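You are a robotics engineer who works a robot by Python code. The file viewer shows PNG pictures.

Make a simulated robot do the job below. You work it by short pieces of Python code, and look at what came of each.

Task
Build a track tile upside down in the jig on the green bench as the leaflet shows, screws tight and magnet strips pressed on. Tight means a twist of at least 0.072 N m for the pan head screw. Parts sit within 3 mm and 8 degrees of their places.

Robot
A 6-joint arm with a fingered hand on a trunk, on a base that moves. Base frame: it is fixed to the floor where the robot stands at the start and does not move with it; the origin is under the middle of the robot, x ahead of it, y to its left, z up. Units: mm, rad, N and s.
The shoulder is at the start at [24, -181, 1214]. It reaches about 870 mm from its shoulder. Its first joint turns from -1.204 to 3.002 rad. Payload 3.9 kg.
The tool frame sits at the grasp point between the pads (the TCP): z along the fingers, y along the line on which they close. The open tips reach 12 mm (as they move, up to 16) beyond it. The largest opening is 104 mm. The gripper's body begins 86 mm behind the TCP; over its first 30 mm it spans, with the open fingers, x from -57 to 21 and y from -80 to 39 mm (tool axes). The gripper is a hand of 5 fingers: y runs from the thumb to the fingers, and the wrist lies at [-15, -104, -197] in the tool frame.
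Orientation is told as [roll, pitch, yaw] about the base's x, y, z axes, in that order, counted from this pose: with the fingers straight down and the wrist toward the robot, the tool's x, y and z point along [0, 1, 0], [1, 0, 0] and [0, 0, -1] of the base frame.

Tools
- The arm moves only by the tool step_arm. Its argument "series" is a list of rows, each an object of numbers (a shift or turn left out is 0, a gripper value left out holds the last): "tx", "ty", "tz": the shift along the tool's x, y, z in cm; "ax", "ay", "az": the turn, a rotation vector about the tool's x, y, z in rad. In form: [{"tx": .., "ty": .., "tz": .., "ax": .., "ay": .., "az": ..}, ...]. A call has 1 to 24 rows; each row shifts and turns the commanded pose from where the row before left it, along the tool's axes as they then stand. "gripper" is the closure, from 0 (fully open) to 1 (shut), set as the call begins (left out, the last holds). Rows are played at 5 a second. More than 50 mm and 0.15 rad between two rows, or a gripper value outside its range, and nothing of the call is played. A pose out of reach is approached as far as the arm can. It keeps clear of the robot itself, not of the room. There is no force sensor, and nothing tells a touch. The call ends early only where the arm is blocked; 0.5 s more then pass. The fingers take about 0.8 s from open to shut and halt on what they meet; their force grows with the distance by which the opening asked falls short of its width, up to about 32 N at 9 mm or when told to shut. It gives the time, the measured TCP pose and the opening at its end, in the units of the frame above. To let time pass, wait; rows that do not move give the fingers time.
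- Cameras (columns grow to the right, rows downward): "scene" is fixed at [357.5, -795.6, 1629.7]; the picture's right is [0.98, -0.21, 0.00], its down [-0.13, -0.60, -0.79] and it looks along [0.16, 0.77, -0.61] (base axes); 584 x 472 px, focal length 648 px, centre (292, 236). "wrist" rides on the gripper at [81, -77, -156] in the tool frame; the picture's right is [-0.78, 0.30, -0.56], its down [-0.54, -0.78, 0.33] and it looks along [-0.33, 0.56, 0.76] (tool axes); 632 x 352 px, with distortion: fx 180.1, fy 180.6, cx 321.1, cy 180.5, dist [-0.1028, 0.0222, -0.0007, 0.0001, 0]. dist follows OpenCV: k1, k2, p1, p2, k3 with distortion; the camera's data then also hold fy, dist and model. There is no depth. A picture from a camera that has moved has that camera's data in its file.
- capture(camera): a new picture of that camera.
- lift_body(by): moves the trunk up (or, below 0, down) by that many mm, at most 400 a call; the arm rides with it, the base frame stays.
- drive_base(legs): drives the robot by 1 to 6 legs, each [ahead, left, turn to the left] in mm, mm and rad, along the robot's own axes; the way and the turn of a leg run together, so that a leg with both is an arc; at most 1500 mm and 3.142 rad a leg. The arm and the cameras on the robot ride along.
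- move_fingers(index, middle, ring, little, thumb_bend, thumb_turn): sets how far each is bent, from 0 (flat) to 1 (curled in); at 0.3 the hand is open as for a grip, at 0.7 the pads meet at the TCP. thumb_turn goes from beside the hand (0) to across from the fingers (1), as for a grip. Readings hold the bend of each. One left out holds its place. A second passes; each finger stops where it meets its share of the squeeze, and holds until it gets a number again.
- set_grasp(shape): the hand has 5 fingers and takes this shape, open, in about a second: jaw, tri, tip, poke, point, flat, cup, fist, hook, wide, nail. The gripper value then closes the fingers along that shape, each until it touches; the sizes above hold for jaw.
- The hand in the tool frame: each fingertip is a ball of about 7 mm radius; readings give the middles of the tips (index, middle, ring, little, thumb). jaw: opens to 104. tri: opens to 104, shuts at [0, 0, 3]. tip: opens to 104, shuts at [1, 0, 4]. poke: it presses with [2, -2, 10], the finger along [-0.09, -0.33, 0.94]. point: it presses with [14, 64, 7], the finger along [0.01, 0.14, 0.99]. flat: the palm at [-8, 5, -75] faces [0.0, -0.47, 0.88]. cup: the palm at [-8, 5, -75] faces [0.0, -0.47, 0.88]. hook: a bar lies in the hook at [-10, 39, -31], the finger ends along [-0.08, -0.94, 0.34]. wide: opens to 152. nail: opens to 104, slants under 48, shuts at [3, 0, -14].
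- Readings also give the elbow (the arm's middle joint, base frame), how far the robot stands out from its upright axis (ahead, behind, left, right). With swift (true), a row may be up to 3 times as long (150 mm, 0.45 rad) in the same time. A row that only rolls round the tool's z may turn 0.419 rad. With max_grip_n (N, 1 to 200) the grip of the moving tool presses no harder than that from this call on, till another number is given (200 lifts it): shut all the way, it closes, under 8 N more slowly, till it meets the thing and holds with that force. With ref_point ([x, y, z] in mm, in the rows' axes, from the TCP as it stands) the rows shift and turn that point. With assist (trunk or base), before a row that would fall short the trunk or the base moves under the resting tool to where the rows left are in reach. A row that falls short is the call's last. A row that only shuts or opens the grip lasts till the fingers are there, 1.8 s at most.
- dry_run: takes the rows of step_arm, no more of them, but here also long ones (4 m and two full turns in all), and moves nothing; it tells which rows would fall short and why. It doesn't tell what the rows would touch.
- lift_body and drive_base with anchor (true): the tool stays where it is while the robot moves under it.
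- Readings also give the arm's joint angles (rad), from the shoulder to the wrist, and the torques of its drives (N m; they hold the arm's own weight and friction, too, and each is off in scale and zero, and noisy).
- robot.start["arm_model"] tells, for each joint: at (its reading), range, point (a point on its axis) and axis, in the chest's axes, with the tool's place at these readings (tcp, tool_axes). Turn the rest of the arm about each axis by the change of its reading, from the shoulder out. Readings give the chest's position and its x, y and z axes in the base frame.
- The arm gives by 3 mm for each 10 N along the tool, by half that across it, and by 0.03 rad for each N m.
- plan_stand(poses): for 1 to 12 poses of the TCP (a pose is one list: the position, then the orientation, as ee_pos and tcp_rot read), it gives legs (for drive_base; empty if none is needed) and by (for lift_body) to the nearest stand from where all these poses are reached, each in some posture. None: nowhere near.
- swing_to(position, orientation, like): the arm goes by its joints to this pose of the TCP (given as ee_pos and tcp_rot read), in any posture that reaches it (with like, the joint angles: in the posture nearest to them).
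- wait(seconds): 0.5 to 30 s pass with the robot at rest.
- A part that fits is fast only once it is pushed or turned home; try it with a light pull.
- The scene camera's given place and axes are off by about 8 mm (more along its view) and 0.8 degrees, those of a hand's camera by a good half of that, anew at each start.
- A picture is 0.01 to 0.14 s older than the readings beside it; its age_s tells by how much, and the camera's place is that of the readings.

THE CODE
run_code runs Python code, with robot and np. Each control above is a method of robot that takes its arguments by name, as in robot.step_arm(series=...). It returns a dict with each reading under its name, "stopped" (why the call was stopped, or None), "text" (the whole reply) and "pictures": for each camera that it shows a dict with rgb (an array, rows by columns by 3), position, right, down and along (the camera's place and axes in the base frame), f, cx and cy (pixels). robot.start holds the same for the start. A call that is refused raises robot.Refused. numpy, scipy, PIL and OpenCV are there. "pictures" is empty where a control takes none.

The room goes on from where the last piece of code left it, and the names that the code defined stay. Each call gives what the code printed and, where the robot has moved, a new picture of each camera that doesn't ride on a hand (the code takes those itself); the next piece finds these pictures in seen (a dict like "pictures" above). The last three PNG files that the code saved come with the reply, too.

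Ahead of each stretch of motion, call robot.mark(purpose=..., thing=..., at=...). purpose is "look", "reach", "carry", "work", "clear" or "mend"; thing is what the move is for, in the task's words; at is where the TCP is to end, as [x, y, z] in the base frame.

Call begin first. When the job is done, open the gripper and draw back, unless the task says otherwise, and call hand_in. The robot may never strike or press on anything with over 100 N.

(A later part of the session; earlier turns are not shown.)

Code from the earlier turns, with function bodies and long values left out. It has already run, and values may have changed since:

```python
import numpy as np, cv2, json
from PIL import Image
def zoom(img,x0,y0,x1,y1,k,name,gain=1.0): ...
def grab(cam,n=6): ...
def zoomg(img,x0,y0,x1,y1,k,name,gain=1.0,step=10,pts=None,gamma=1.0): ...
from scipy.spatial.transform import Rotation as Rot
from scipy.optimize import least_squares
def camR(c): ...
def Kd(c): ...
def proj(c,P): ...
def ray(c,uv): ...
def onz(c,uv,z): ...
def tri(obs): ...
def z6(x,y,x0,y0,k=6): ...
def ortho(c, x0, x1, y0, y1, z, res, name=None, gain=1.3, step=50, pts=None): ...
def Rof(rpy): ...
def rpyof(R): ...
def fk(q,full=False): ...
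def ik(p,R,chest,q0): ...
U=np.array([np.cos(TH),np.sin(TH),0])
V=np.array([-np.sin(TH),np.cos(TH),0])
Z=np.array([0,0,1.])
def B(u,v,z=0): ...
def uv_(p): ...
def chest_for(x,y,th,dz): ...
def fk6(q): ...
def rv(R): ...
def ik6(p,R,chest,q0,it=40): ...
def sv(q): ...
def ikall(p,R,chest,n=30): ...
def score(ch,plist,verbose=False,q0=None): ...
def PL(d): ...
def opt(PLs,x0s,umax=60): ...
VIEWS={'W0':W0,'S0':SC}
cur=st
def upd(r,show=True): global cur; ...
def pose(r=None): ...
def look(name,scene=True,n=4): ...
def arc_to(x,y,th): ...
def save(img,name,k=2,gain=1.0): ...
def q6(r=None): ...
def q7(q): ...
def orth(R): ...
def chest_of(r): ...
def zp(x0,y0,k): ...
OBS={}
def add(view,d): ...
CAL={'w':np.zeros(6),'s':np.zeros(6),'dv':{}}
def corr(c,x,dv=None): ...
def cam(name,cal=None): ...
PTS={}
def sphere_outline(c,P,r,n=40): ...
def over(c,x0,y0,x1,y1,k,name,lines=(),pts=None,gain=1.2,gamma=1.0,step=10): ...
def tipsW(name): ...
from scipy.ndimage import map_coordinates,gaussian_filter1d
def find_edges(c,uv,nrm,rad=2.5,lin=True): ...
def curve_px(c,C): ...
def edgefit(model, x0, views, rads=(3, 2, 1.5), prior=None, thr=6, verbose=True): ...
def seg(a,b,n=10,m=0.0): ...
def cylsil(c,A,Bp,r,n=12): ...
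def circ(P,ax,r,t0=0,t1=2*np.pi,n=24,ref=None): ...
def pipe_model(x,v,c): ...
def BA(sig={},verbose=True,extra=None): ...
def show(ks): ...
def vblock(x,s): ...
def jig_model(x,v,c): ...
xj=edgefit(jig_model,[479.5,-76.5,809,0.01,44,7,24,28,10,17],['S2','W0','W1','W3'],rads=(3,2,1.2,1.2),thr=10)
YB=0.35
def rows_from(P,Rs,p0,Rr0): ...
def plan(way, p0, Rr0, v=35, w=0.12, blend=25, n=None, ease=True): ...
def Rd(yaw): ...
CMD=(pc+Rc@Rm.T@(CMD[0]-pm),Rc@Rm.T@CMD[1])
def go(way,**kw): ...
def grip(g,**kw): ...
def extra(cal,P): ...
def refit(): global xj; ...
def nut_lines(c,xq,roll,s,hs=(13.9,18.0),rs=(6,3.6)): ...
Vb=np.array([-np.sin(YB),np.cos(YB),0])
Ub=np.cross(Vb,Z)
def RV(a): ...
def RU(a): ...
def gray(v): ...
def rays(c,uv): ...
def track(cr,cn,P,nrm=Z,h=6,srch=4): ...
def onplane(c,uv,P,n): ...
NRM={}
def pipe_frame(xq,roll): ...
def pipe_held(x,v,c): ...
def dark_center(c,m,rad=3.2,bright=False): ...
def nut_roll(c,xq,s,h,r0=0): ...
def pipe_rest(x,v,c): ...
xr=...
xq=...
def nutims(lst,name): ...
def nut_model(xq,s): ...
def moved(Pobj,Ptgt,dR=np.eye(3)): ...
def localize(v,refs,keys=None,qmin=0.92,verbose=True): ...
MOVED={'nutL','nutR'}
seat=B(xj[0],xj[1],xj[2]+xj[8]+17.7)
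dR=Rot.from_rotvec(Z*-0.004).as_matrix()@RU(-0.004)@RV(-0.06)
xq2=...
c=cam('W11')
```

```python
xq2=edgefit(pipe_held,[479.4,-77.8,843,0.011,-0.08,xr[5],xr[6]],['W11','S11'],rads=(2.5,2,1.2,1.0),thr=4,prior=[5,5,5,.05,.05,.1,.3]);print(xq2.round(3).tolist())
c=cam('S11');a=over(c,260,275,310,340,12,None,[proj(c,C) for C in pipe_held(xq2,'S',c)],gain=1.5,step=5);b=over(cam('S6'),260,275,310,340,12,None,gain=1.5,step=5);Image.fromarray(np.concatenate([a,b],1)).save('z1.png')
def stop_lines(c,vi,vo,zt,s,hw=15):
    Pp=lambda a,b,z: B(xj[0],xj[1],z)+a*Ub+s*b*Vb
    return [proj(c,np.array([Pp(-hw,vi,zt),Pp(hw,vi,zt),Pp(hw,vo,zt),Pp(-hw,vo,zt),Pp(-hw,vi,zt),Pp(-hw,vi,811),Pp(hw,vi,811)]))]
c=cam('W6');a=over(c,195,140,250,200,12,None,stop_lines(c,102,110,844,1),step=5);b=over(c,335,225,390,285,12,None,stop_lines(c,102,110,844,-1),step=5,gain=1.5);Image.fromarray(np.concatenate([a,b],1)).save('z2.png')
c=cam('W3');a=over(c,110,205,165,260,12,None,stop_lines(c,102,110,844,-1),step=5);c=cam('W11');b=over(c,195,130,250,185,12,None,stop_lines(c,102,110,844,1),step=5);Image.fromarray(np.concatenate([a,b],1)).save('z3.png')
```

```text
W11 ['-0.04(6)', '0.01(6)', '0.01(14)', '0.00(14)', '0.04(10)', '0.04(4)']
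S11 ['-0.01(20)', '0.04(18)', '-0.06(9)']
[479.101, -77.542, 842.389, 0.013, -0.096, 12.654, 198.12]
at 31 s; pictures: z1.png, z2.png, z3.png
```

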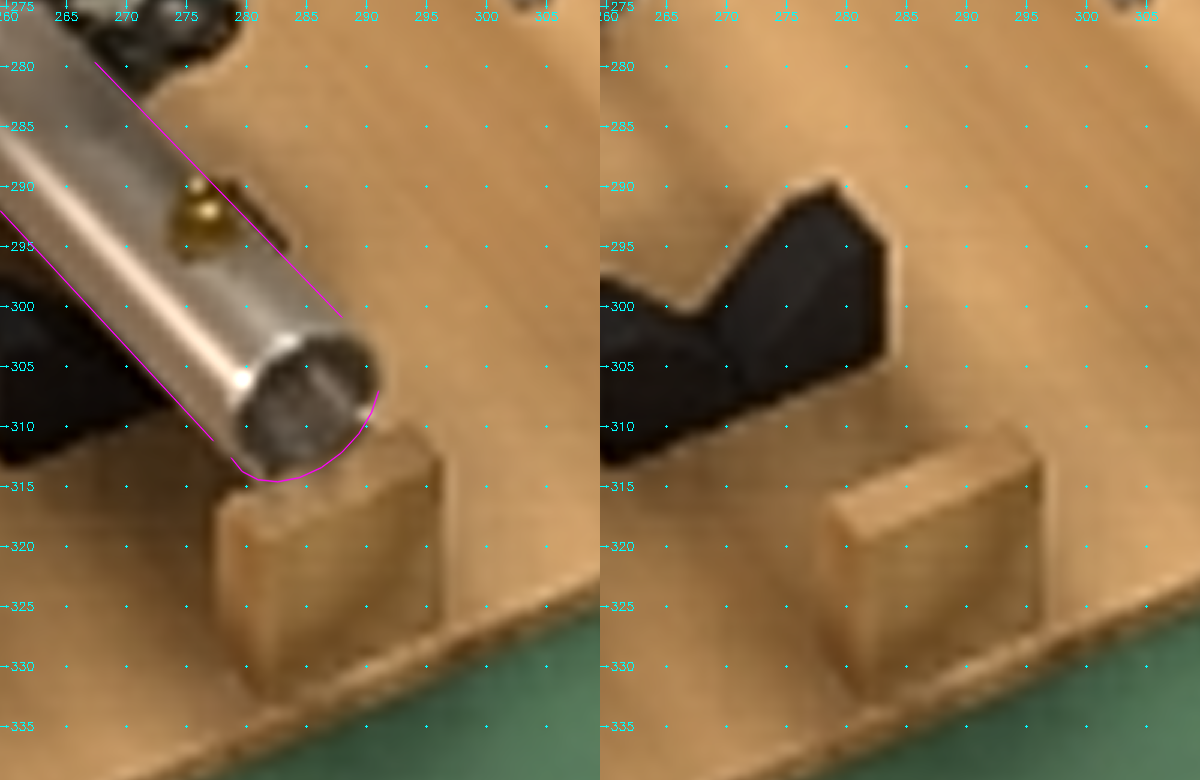

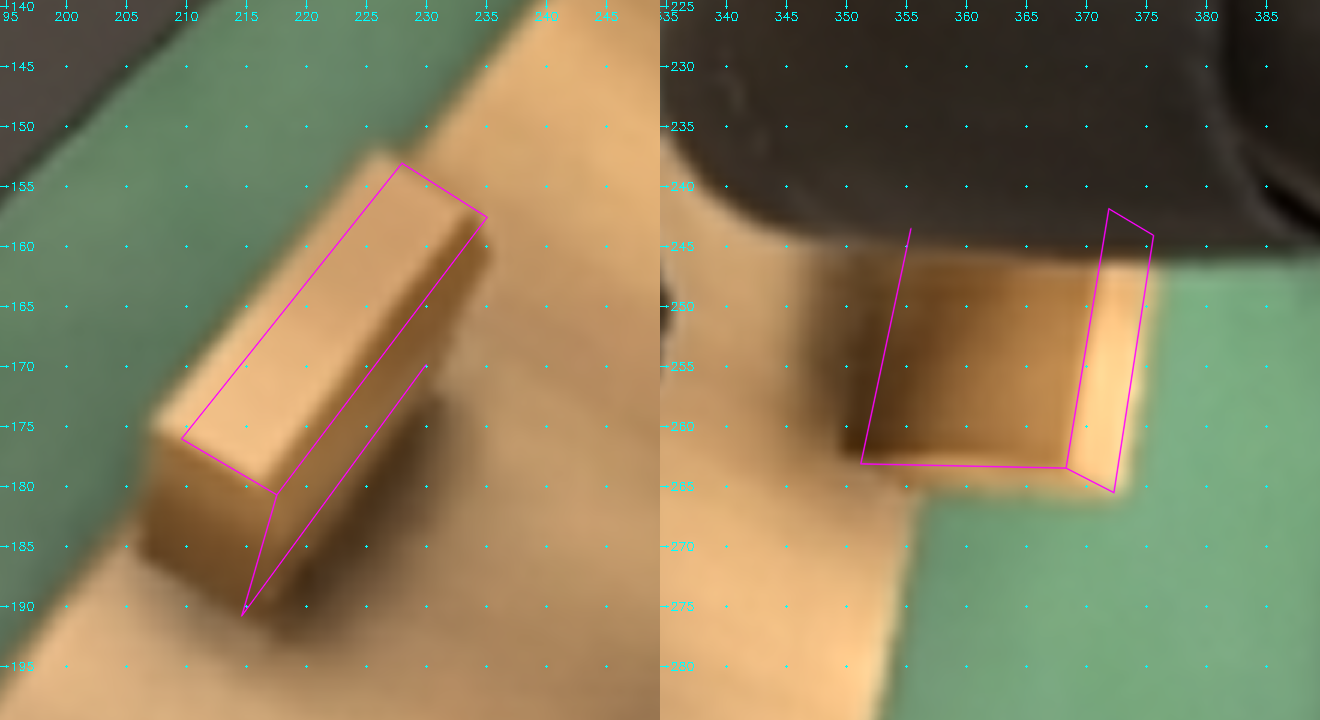

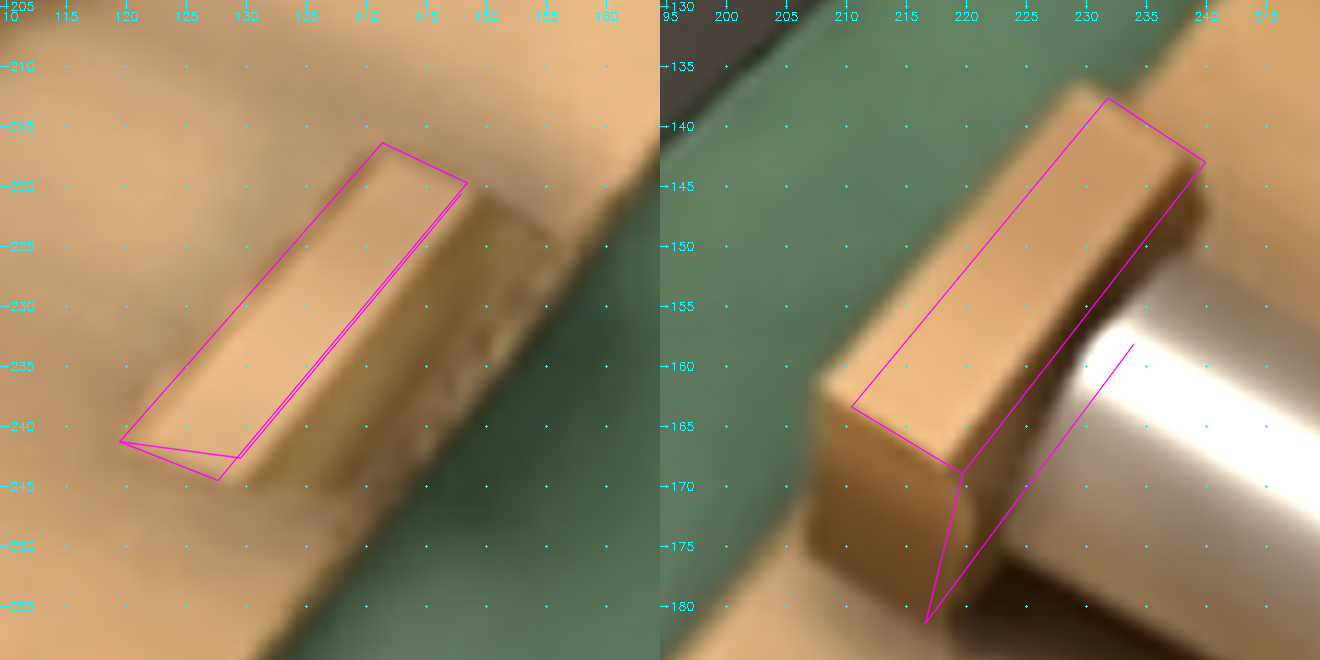

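```python
r=go([(CMD[0]+B(0.2,1.2,0),CMD[1]),(CMD[0]+B(0.3,1.0,-4.0),CMD[1])],n=4,hold=1,blend=0.3,ease=False)
look('12');localize('W12',['W11','W10'])
best=None
for pit,z in((0,836),(-0.05,839),(-0.09,842)):
    x=edgefit(pipe_held,[479.4,-77.5,z,0.011,pit,xr[5],xr[6]],['W12','S12'],rads=(2,1.2,1.0),thr=4,prior=[5,5,5,.05,.05,.1,.3]);print(x.round(3).tolist())
c=cam('W12');over(c,190,115,410,285,6,'z2.png')
over(cam('S12'),215,230,310,340,9,'z1.png',gain=1.5)
```

```text
t 32.9 stop None pos [478.1, 87.0, 833.0] uv [479.7 -77.4 833. ] rpy [-0.007, 0.032, 0.346] open 13.5
   q [0.325, -0.016, 0.0, 1.255, -0.51, -1.194, 0.949] tq [14.08, 2.6, 0.8, 6.49, -2.11, 0.45, 0.16] elbow uv [ 143. -286. 1033.]
   err uvz [-0.5 -0.5  0.4] rot mrad [-3.   2.   0.2]
loc W12 24 ['jsB', 'plBR'] rms 0.03 dv [-0.06 -0.26 -0.21] [-0.64 -0.58 -0.39]
W12 ['-0.01(3)', '0.06(6)', '-0.07(4)', '-0.28(7)', '-0.06(6)', '0.20(3)']
S12 ['0.24(10)', '-0.04(15)', '-0.12(5)']
[477.252, -75.987, 840.857, 0.024, 0.045, 11.864, 197.684]
W12 ['0.17(5)', '-0.00(6)', '-0.17(3)', '-0.15(2)', '0.23(3)', '-0.28(3)']
S12 ['0.34(10)', '-0.18(5)', '0.08(8)']
[479.259, -77.12, 840.181, 0.017, -0.015, 12.593, 199.09]
W12 ['0.06(4)', '-0.08(6)', '-0.13(3)', '0.22(11)', '0.10(7)', '-0.09(1)']
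S12 ['-0.24(12)', '0.06(17)', '0.16(6)']
[479.218, -76.214, 843.597, -0.002, -0.098, 13.105, 198.43]
at 33 s; pictures: scene, z2.png, z1.png
```

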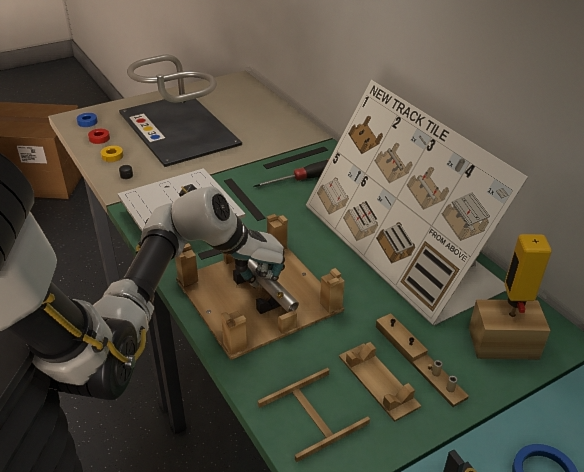

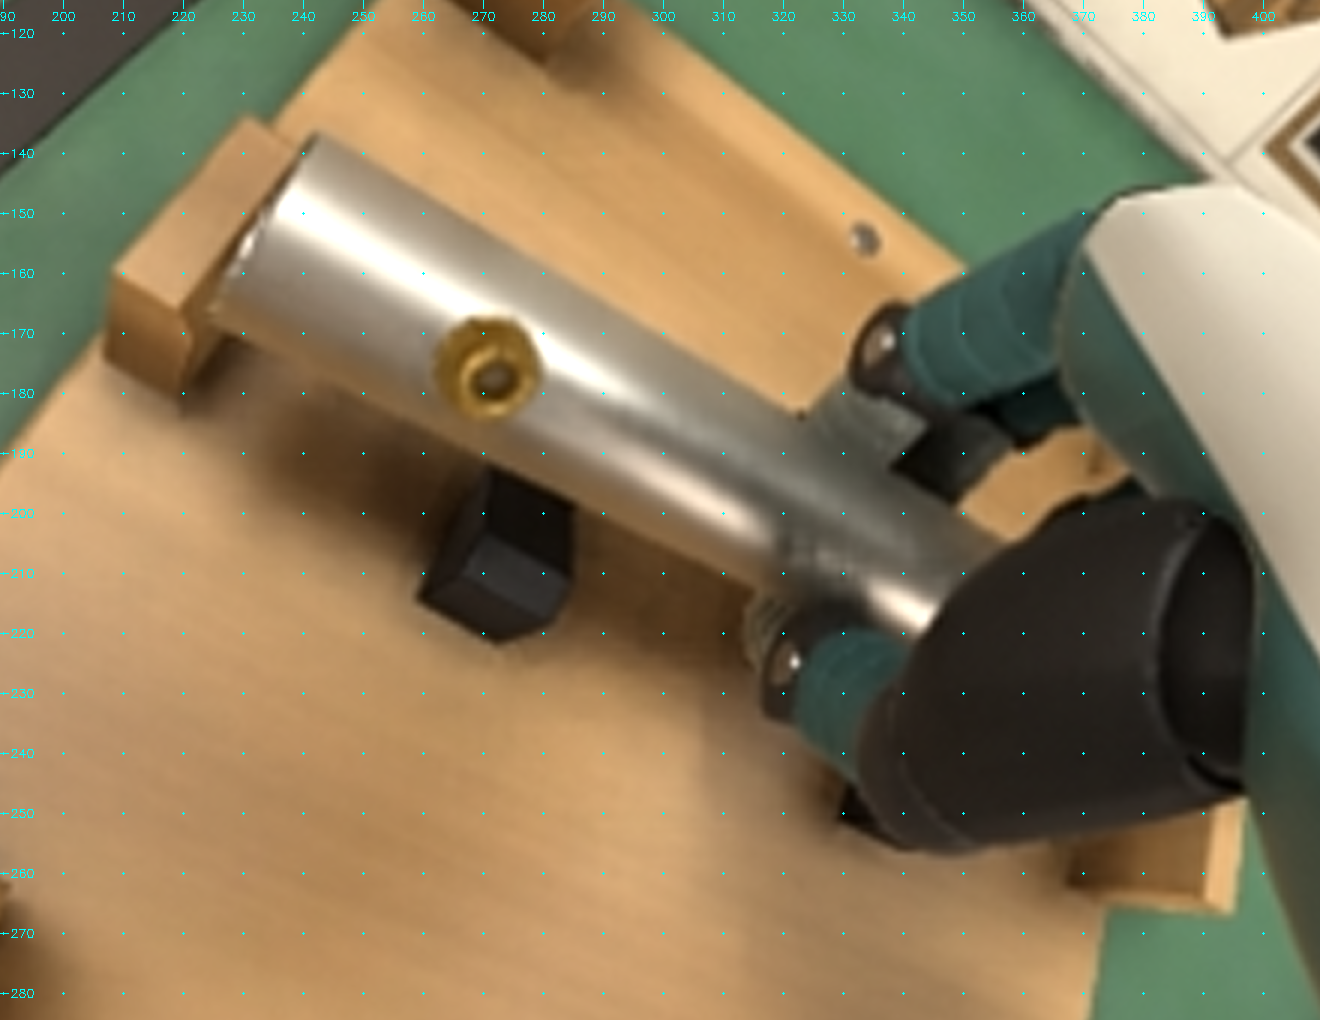

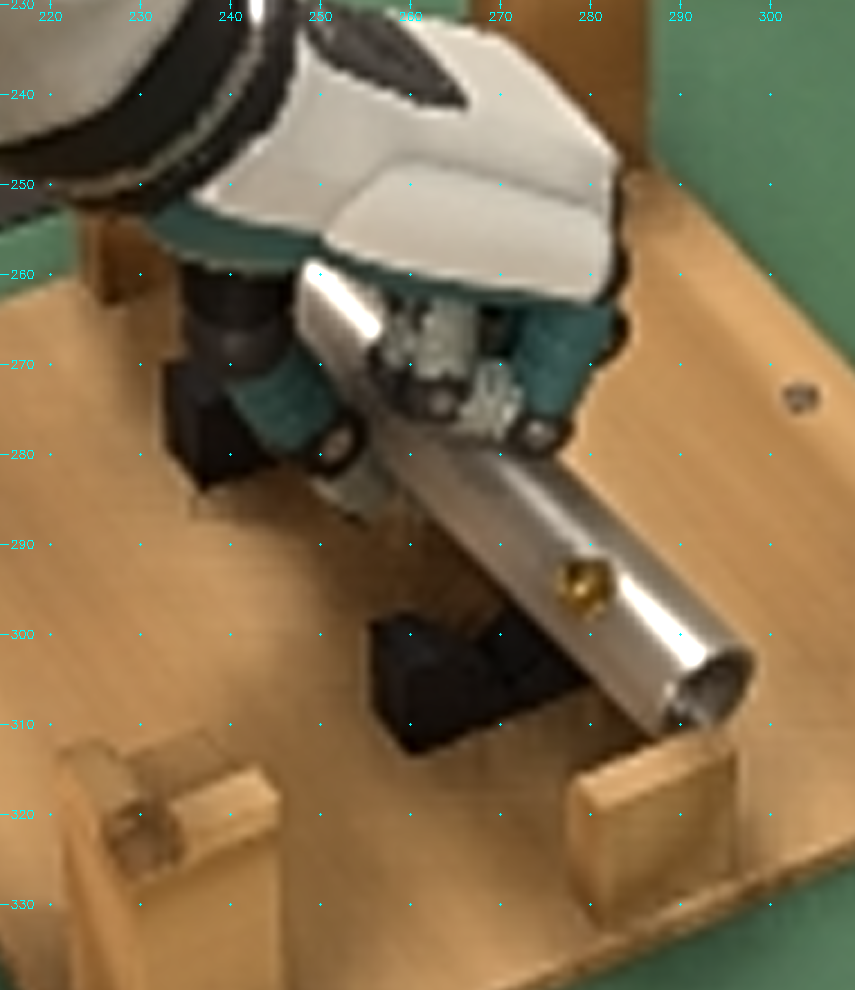

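```python
print(cur['fingertips'],cur['bend'])
def pipe_held2(x,v,c):
    C,d,up=pipe_frame(x,0);r=x[5];L=x[6]
    if v[0]=='W': return cylsil(c,C+d*96,C+d*82,r,6)+cylsil(c,C+d*60,C+d*30,r,14)+[circ(C+d*L/2,d,r,-1.2,0.9,10,Z)]
    return cylsil(c,C-d*30,C-d*92,r,20)+[circ(C-d*L/2,d,r,1.2,2.2,10,Z)]
cw,cs=cam('W12'),cam('S12');a=zp(190,115,6);b=zp(215,230,9)
pt=[(cw,a(316,133),1),(cw,a(800,410),1),(cw,a(220,328),-1),(cw,a(745,582),-1)]
def f(x):
    C,d,up=pipe_frame(x,0);r=[]
    r+=list(proj(cs,C-d*99.5)[0]-b(709,690));r+=list(proj(cw,C+d*99.5)[0]-a(268,228))
    for s,c,uv in((1,cw,a(494,378)),(-1,cs,b(582,583))):
        C,d,up=pipe_frame(x,x[5]);r+=list(proj(c,C+s*71*d+up*19.3)[0]-uv)
    return r
s=least_squares(f,[488,-77,850,0,0,-0.5]);print(s.x,s.fun)
xq3=edgefit(pipe_held2,list(s.x[:5])+[xr[5],xr[6]],['W12','S12'],rads=(2,1.2,1.0),thr=4,prior=[5,5,5,.05,.05,.1,.3]);print(xq3.round(3).tolist())
rl=nut_roll(cw,xq3,1,19.3,-0.6)[0];print(rl)
p,R=pose();print('in tool',R.T@(B(*xq3[:3])-p))
over(cw,190,115,410,285,6,'z2.png',[proj(cw,C) for C in pipe_held2(xq3,'W',cw)]+nut_lines(cw,xq3,rl[0],1,hs=(14.2,19.3),rs=(6,3.7))+[sphere_outline(cw,t,7) for t in tipsW('W12')])
over(cs,215,230,310,340,9,'z1.png',[proj(cs,C) for C in pipe_held2(xq3,'S',cs)]+nut_lines(cs,xq3,rl[0],-1,hs=(14.2,19.3),rs=(6,3.7)),gain=1.5)
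```

```text
[[8.4, 8.5, 2.1], [-9.4, 8.0, -0.1], [-24.1, -4.2, -66.5], [-37.0, -6.0, -69.8], [0.2, -4.0, -0.2]] [0.71, 0.71, 1.0, 1.0, 0.66, 1.0]
[485.18 -77.64 853.4    0.13   0.07  -0.63] [ 0.44  0.76  0.04 -0.11 -0.08  0.13 -0.32 -0.8 ]
W12 ['-0.08(6)', '0.09(6)', '0.04(14)', '-0.06(14)', '0.06(6)']
S12 ['-0.00(20)', '0.00(18)', '-0.01(10)']
[483.15, -76.824, 855.892, 0.14, 0.1, 12.656, 198.23]
[-0.63 70.36]
in tool [  0.42   2.68 -22.99]
at 33 s; pictures: z2.png, z1.png
```

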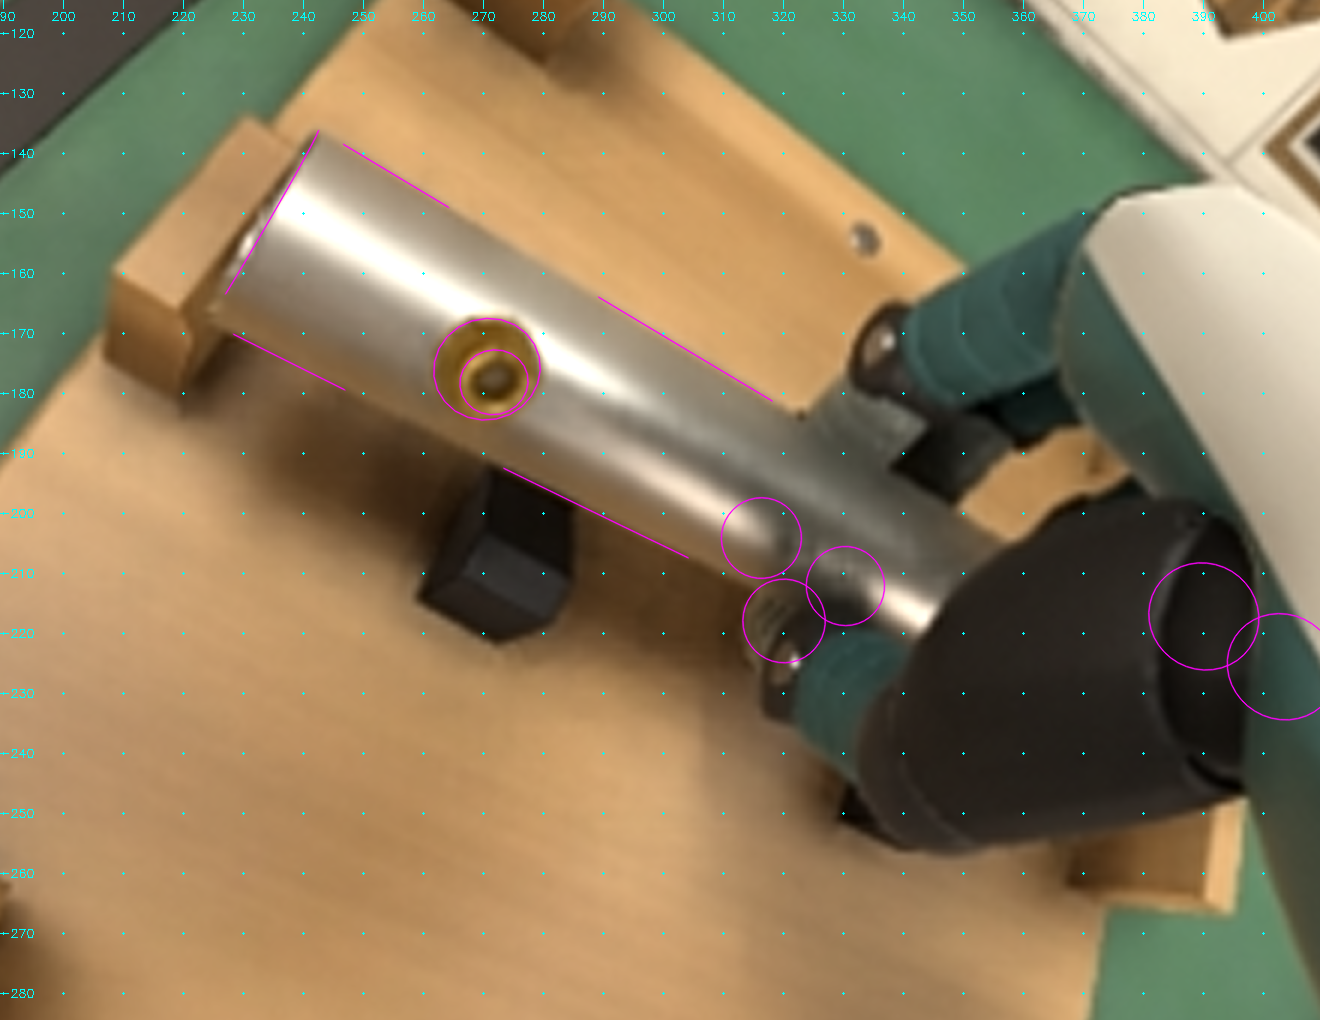

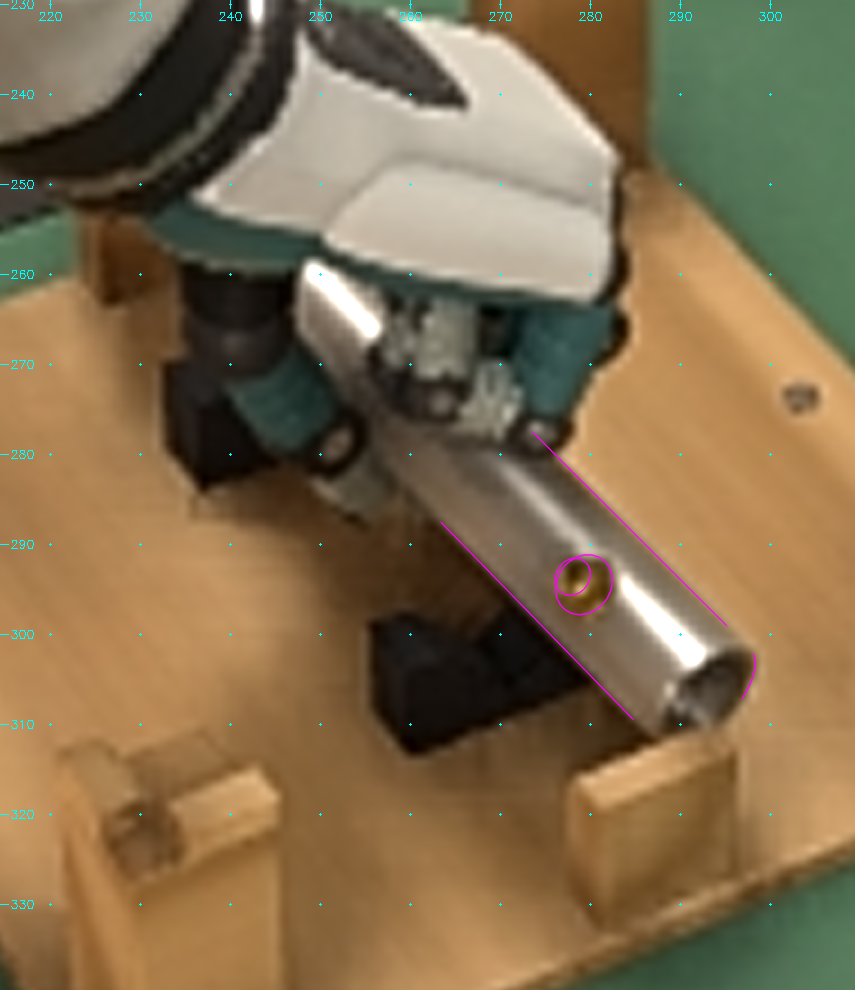

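```python
robot.mark(purpose='mend',thing='pipe',at=[float(x) for x in seat-Z*8])
r=grip(0.82,n=2)
look('13');localize('W13',['W12','W11']);cw,cs=cam('W13'),cam('S13')
over(cw,190,115,410,285,6,'z2.png');over(cs,215,230,310,340,9,'z1.png',gain=1.5)
```

```text
t 34.1 stop None pos [478.1, 86.7, 832.5] uv [479.6 -77.7 832.5] rpy [-0.006, 0.03, 0.347] open 18.7
   q [0.325, -0.016, 0.0, 1.253, -0.511, -1.192, 0.951] tq [13.73, 1.81, 0.96, 6.32, -2.01, 0.49, 0.2] elbow uv [ 143. -286. 1033.]
   tips [[9.3, 12.5, 0.3], [-8.4, 11.4, 1.3], [-24.1, -4.2, -66.5], [-37.0, -6.0, -69.8], [0.3, -8.4, -0.1]] [0.69, 0.69, 1.0, 1.0, 0.65, 1.0]
loc W13 24 ['jsB', 'plBR'] rms 0.03 dv [-0.09 -0.26 -0.15] [-0.59 -0.5  -0.01]
at 34 s; pictures: scene, z2.png, z1.png
```

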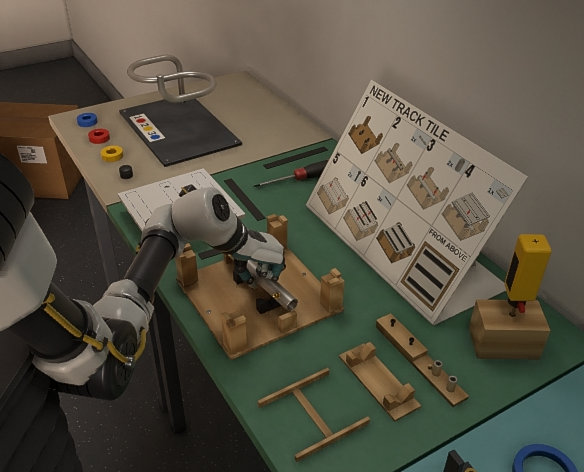

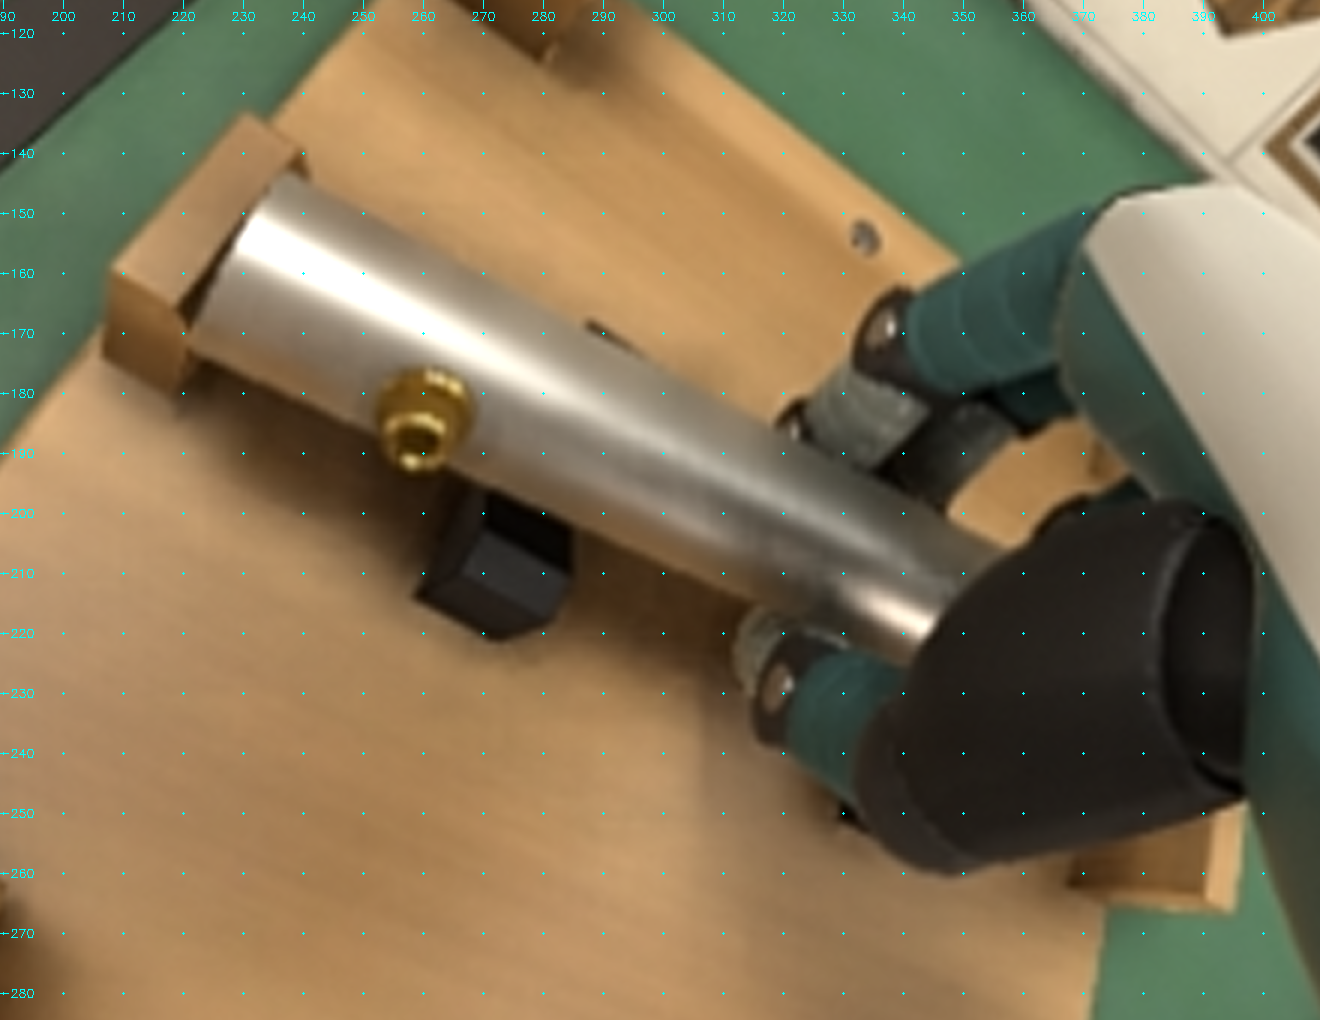

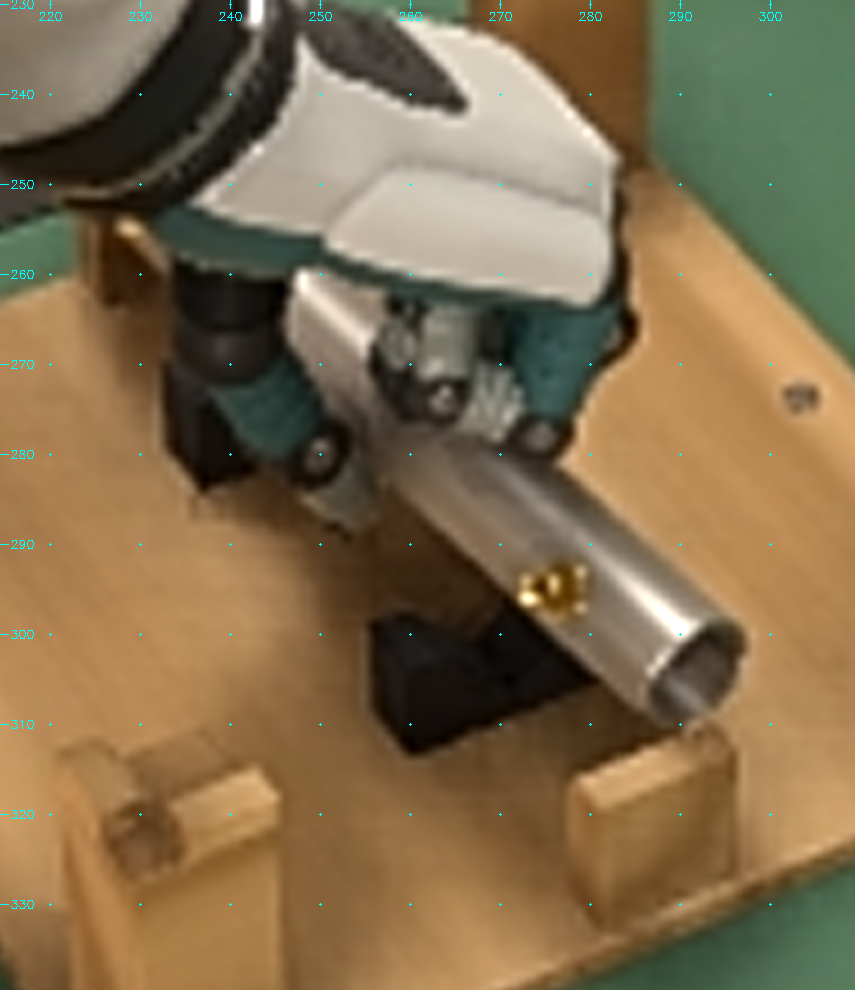

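```python
def fit_pipe(nm,eR,eL,nL,nR,x0):
    cw,cs=cam('W'+nm),cam('S'+nm)
    def f(x):
        C,d,up=pipe_frame(x,x[5]);r=[]
        r+=list(proj(cs,C-d*99.2)[0]-eR)+list(proj(cw,C+d*99.2)[0]-eL)
        for s,c,uv in((1,cw,nL),(-1,cs,nR)):
            if uv is not None: r+=list(proj(c,C+s*71*d+up*19.3)[0]-uv)
        return r
    s=least_squares(f,x0);print(s.x,s.fun)
    x=edgefit(pipe_held2,list(s.x[:5])+[xr[5],xr[6]],['W'+nm,'S'+nm],rads=(2,1.2,1.0),thr=4,prior=[5,5,5,.05,.05,.1,.3]);print(x.round(3).tolist())
    rl=nut_roll(cw,x,1,19.3,s.x[5])[0];print('roll',rl)
    return x,rl[0]
xq3,rl=fit_pipe('13',b(694,675),a(234,262),a(416,442),b(535,590),[483,-77,850,0.1,-0.05,-1])
C,d,up=pipe_frame(xq3,0);print('ends',uv_(C+d*99.2),uv_(C-d*99.2))
```

```text
[482.21 -76.29 851.67   0.12  -0.01  -0.97] [-0.13  0.18  0.08 -0.08 -0.1   0.11  0.22 -0.24]
W13 ['0.00(6)', '0.08(6)', '-0.00(14)', '0.04(13)', '0.03(10)']
S13 ['-0.01(20)', '-0.02(19)', '0.06(10)']
[482.22, -76.39, 852.642, 0.123, -0.008, 12.626, 198.213]
roll [-0.98 71.05]
ends [470.08  22.06 851.88] [ 494.36 -174.84  853.4 ]
at 34 s; pictures: none, as the robot has not moved
```

```python
dR=Rot.from_rotvec(Z*-0.11).as_matrix();Pq=B(*xq3[:3])
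r=go([moved(Pq,B(478.8,-77.7,853.5),dR),moved(Pq,B(478.6,-77.7,842),dR)],n=7,hold=1,blend=2,ease=False)
look('14');localize('W14',['W13','W12']);cw,cs=cam('W14'),cam('S14')
x=np.array([478.6,-77.7,842,0.013,0,xr[5],xr[6]])
over(cw,190,115,410,285,6,'z2.png',[proj(cw,C) for C in pipe_held2(x,'W',cw)]);over(cs,215,230,310,340,9,'z1.png',[proj(cs,C) for C in pipe_held2(x,'S',cs)],gain=1.5)
```

```text
t 35.8 stop None pos [475.9, 84.8, 822.6] uv [476.9 -78.8 822.6] rpy [0.002, 0.032, 0.239] open 18.4
   q [0.335, -0.031, 0.0, 1.197, -0.564, -1.208, 1.082] tq [13.3, 1.97, 1.09, 6.45, -2.19, 0.41, 0.2] elbow uv [ 141. -281. 1036.]
   err uvz [ 0.4 -0.8  0.6] rot mrad [6.2 1.4 2.9]
loc W14 18 ['jsB', 'plBR'] rms 0.04 dv [-0.71  0.08  0.38] [ 0.09  0.29 -0.87]
at 36 s; pictures: scene, z2.png, z1.png
```

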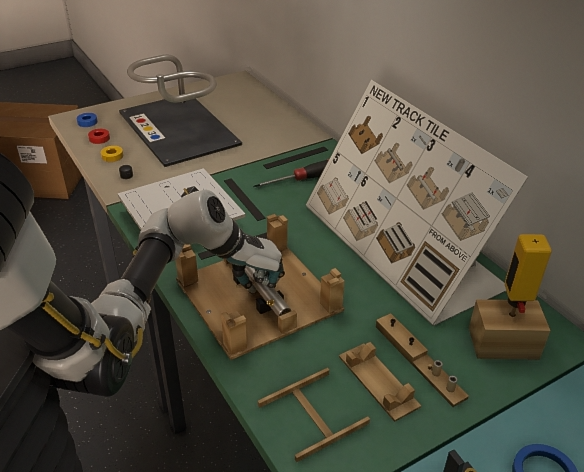

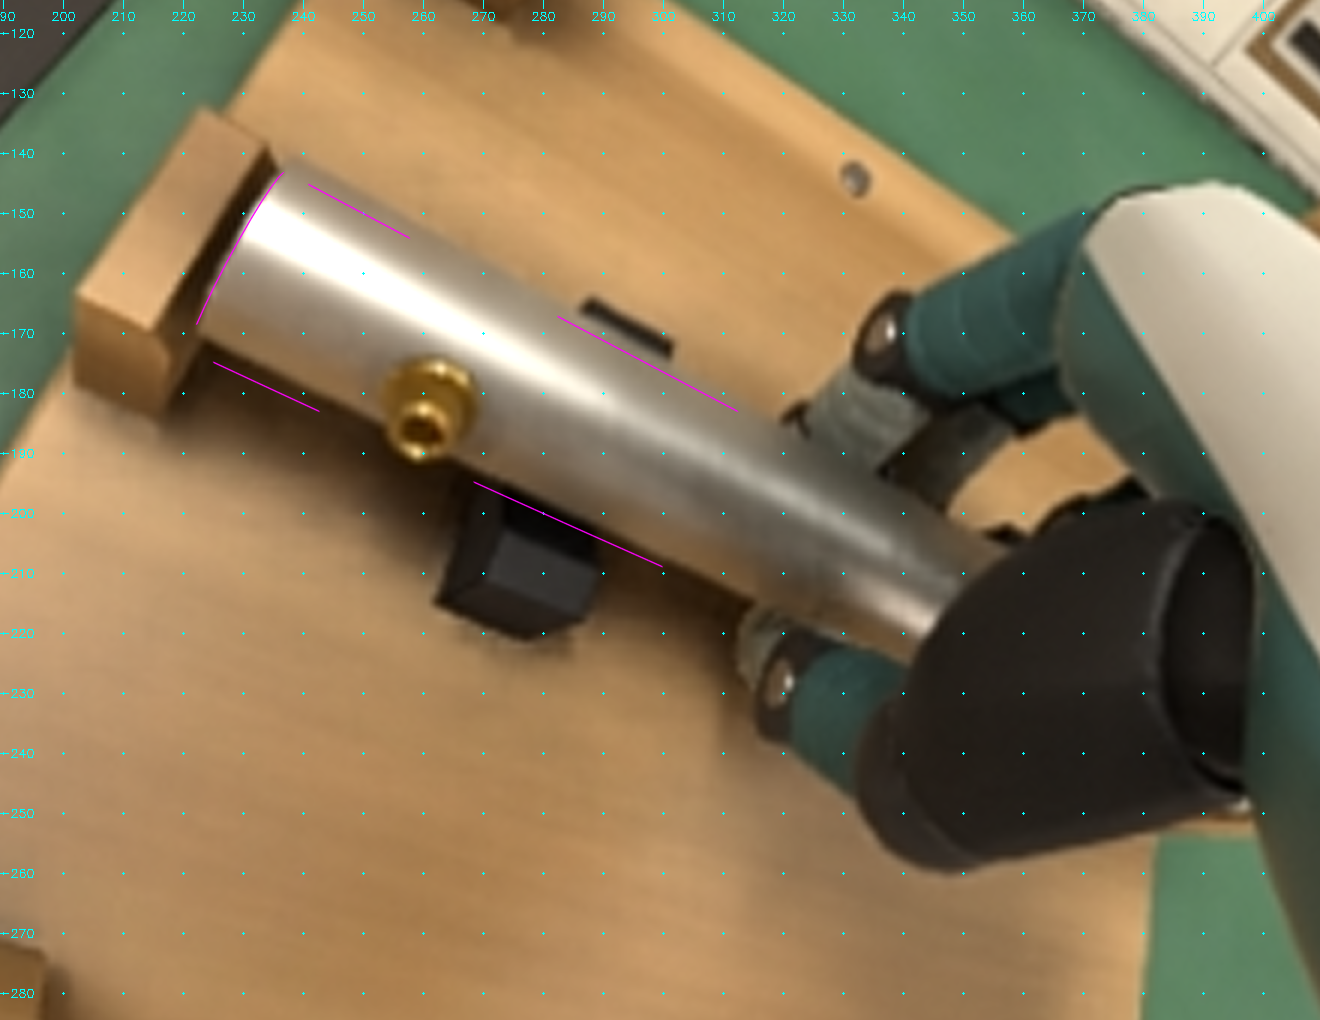

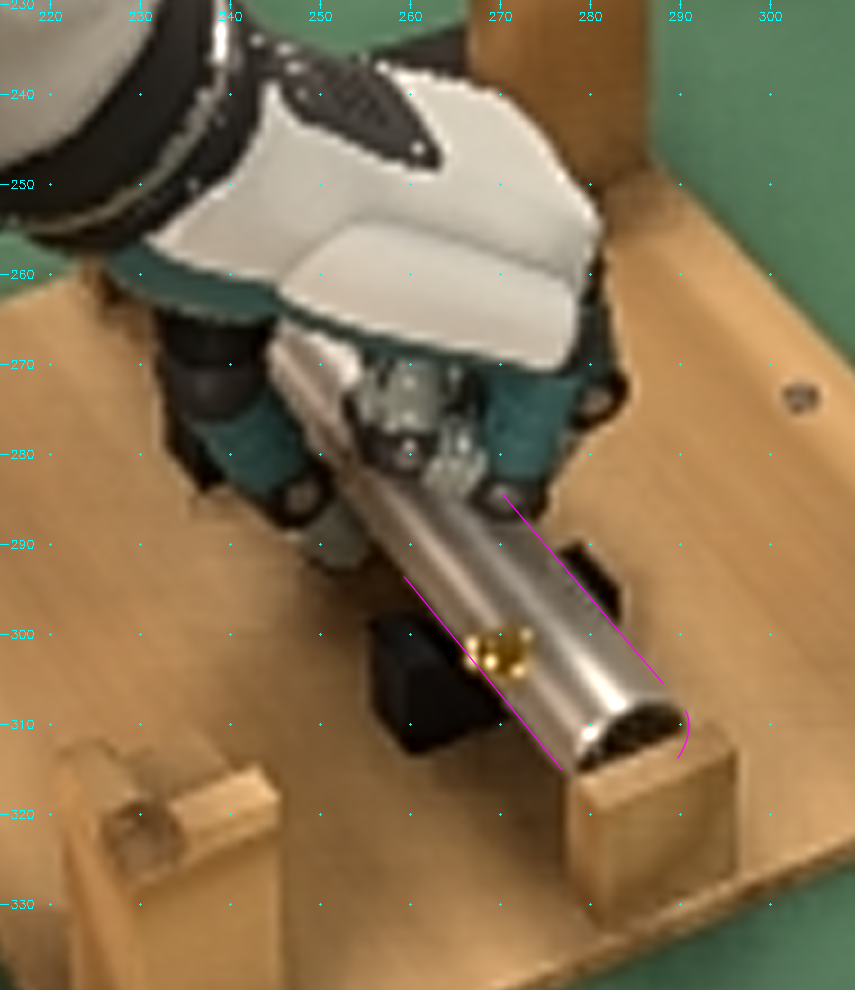

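```python
r=upd(robot.move_fingers(index=0.55,middle=0.55));print(r['fingertips'],r['bend'])
look('15');localize('W15',['W14','W13']);cw,cs=cam('W15'),cam('S15')
x=np.array([479.4,-77.8,836,0.011,0,xr[5],xr[6]])
over(cw,190,115,410,285,6,'z2.png',[proj(cw,C) for C in pipe_held2(x,'W',cw)]);over(cs,215,230,310,340,9,'z1.png',[proj(cs,C) for C in pipe_held2(x,'S',cs)],gain=1.5)
```

```text
t 37.1 stop None pos [475.8, 84.6, 823.1] uv [476.8 -78.9 823.1] rpy [0.002, 0.032, 0.239] open 19.2
   q [0.335, -0.031, 0.0, 1.199, -0.564, -1.208, 1.082] tq [13.52, 1.7, 0.86, 6.27, -2.17, 0.37, 0.15] elbow uv [ 141. -281. 1036.]
[[9.4, 25.5, 0.8], [-8.0, 28.4, 0.5], [-24.1, -4.2, -66.5], [-37.0, -6.0, -69.8], [-0.3, -9.6, -0.2]] [0.59, 0.56, 1.0, 1.0, 0.64, 1.0]
loc W15 18 ['jsB', 'plBR'] rms 0.04 dv [-0.8  -1.13  0.25] [ 0.08  0.49 -2.21]
at 37 s; pictures: scene, z2.png, z1.png
```

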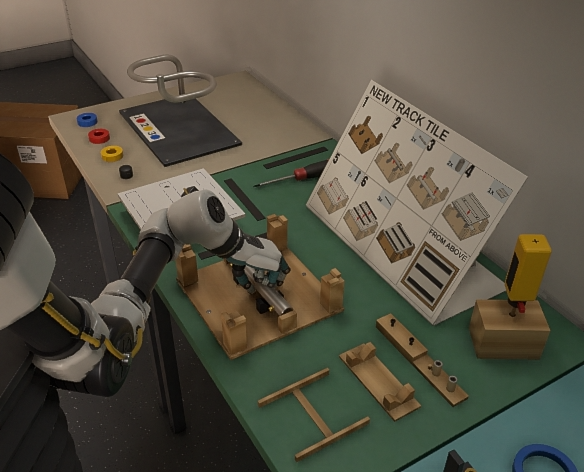

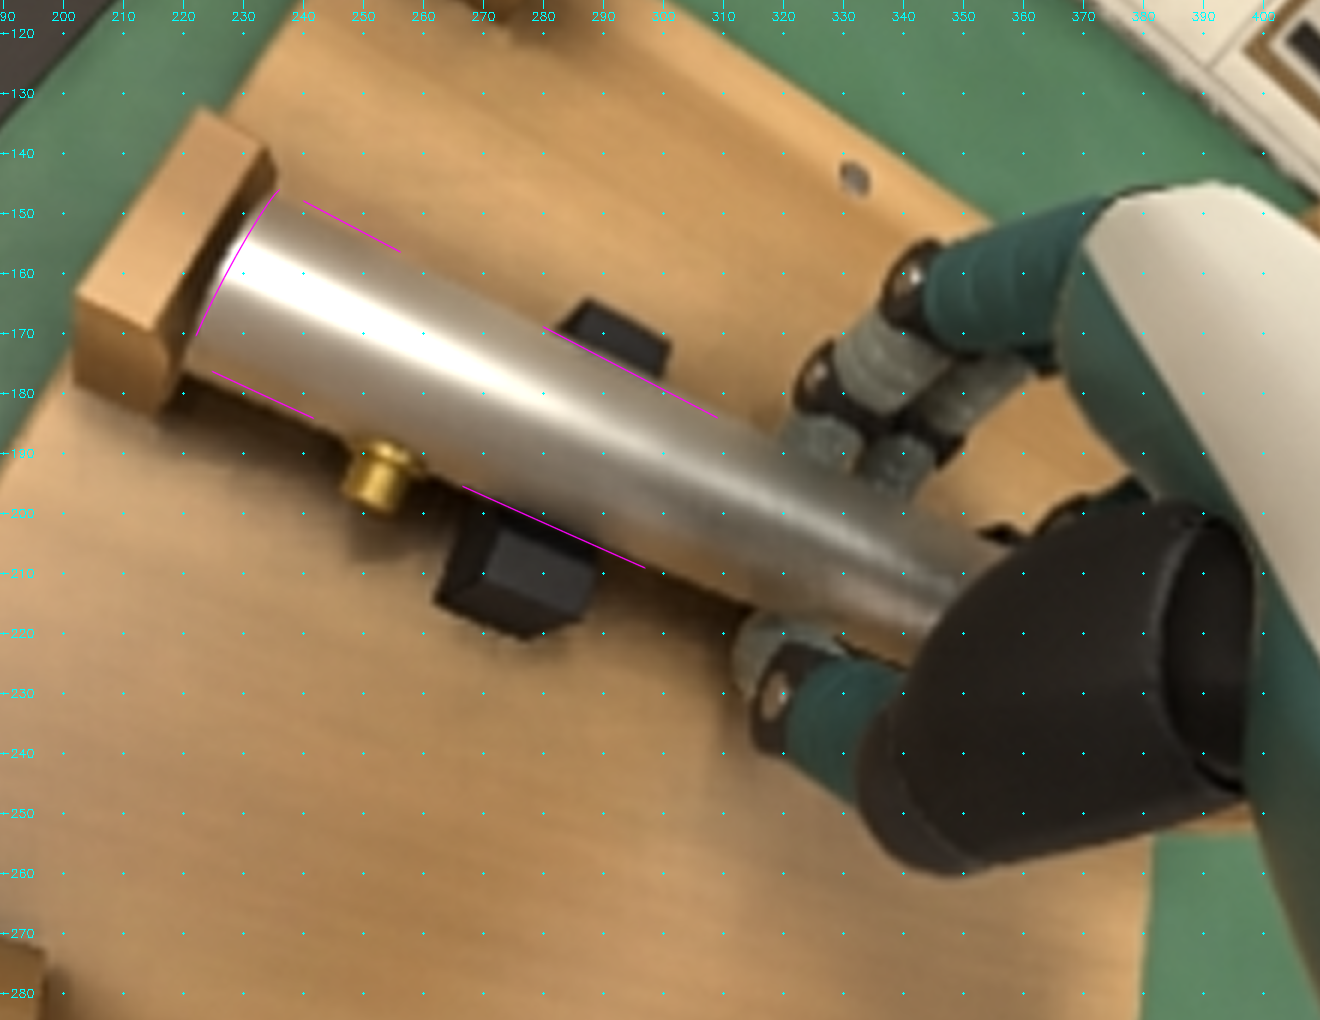

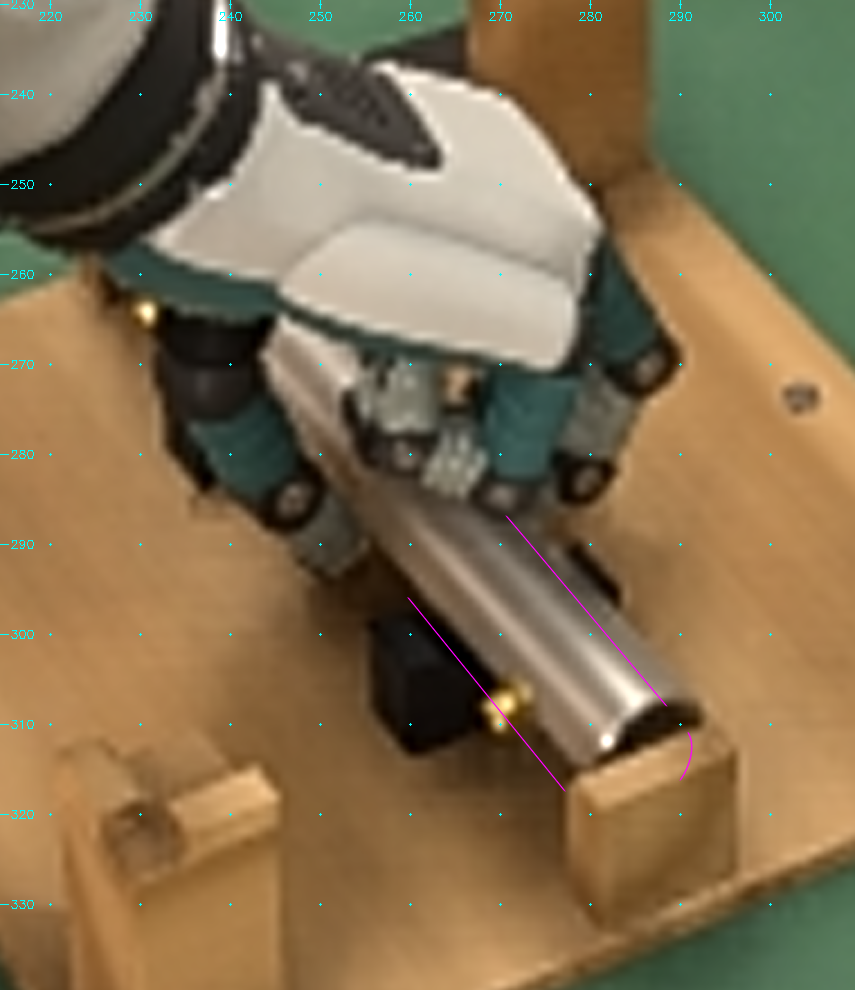

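```python
r=grip(0.6,n=2)
look('16');localize('W16',['W15','W14']);cw,cs=cam('W16'),cam('S16')
x=np.array([479.4,-77.8,836,0.011,0,xr[5],xr[6]])
over(cw,190,115,410,285,6,'z2.png',[proj(cw,C) for C in pipe_held2(x,'W',cw)]);over(cs,215,230,310,340,9,'z1.png',[proj(cs,C) for C in pipe_held2(x,'S',cs)],gain=1.5)
ch=chest_of(cur)
for a_ in(-0.8,-0.6,-0.3,0,0.3,0.5,0.6,0.7):
    q,e=ik6(seat,RV(a_)@Rd(YB),ch,q6());P=fk6(q)[2];print(a_,q,round(e,1),round(sv(q)),'elbow',uv_(ch[0]+ch[1]@P[2]).round(),'wrist',uv_(ch[0]+ch[1]@P[4]).round())
```

```text
t 38.0 stop None pos [475.5, 83.9, 824.0] uv [476.3 -79.5 824. ] rpy [0.002, 0.032, 0.239] open 42.7
   q [0.335, -0.031, 0.0, 1.201, -0.564, -1.208, 1.08] tq [12.98, 1.32, 0.93, 5.68, -1.82, 0.29, 0.18] elbow uv [ 141. -281. 1036.]
   tips [[8.9, 27.6, 3.7], [-9.2, 27.3, 4.4], [-24.8, -7.5, -55.9], [-36.0, -8.3, -61.6], [-0.2, -30.6, 3.1]] [0.54, 0.54, 0.95, 0.96, 0.53, 1.0]
loc W16 18 ['jsB', 'plBR'] rms 0.03 dv [-0.74 -1.04  0.21] [-0.02  0.31 -2.65]
-0.8 [ 0.15 -0.04  0.93 -1.86 -0.9   2.11] 0.0 65 elbow [ 100. -323. 1016.] wrist [265. -95. 898.]
-0.6 [ 0.14 -0.06  1.08 -1.51 -0.83  1.76] 0.0 63 elbow [  92. -321. 1016.] wrist [282. -95. 940.]
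-0.3 [ 0.19 -0.07  1.23 -0.96 -0.92  1.25] 0.0 72 elbow [ 101. -305. 1020.] wrist [322. -94. 993.]
0 [ 0.31 -0.02  1.27 -0.53 -1.17  0.96] 0.0 94 elbow [ 138. -290. 1032.] wrist [ 375.  -94. 1033.]
0.3 [ 0.45  0.07  1.17 -0.19 -1.38  0.84] 0.0 99 elbow [ 188. -276. 1055.] wrist [ 438.  -93. 1055.]
0.5 [ 0.58  0.13  1.    0.01 -1.48  0.79] 0.0 77 elbow [ 223. -263. 1080.] wrist [ 482.  -93. 1059.]
0.6 [ 0.66  0.15  0.87  0.09 -1.5   0.75] 0.0 62 elbow [ 241. -254. 1097.] wrist [ 505.  -93. 1058.]
0.7 [ 0.76  0.17  0.69  0.16 -1.49  0.71] 0.0 42 elbow [ 261. -241. 1122.] wrist [ 527.  -92. 1054.]
at 38 s; pictures: scene, z2.png, z1.png
```

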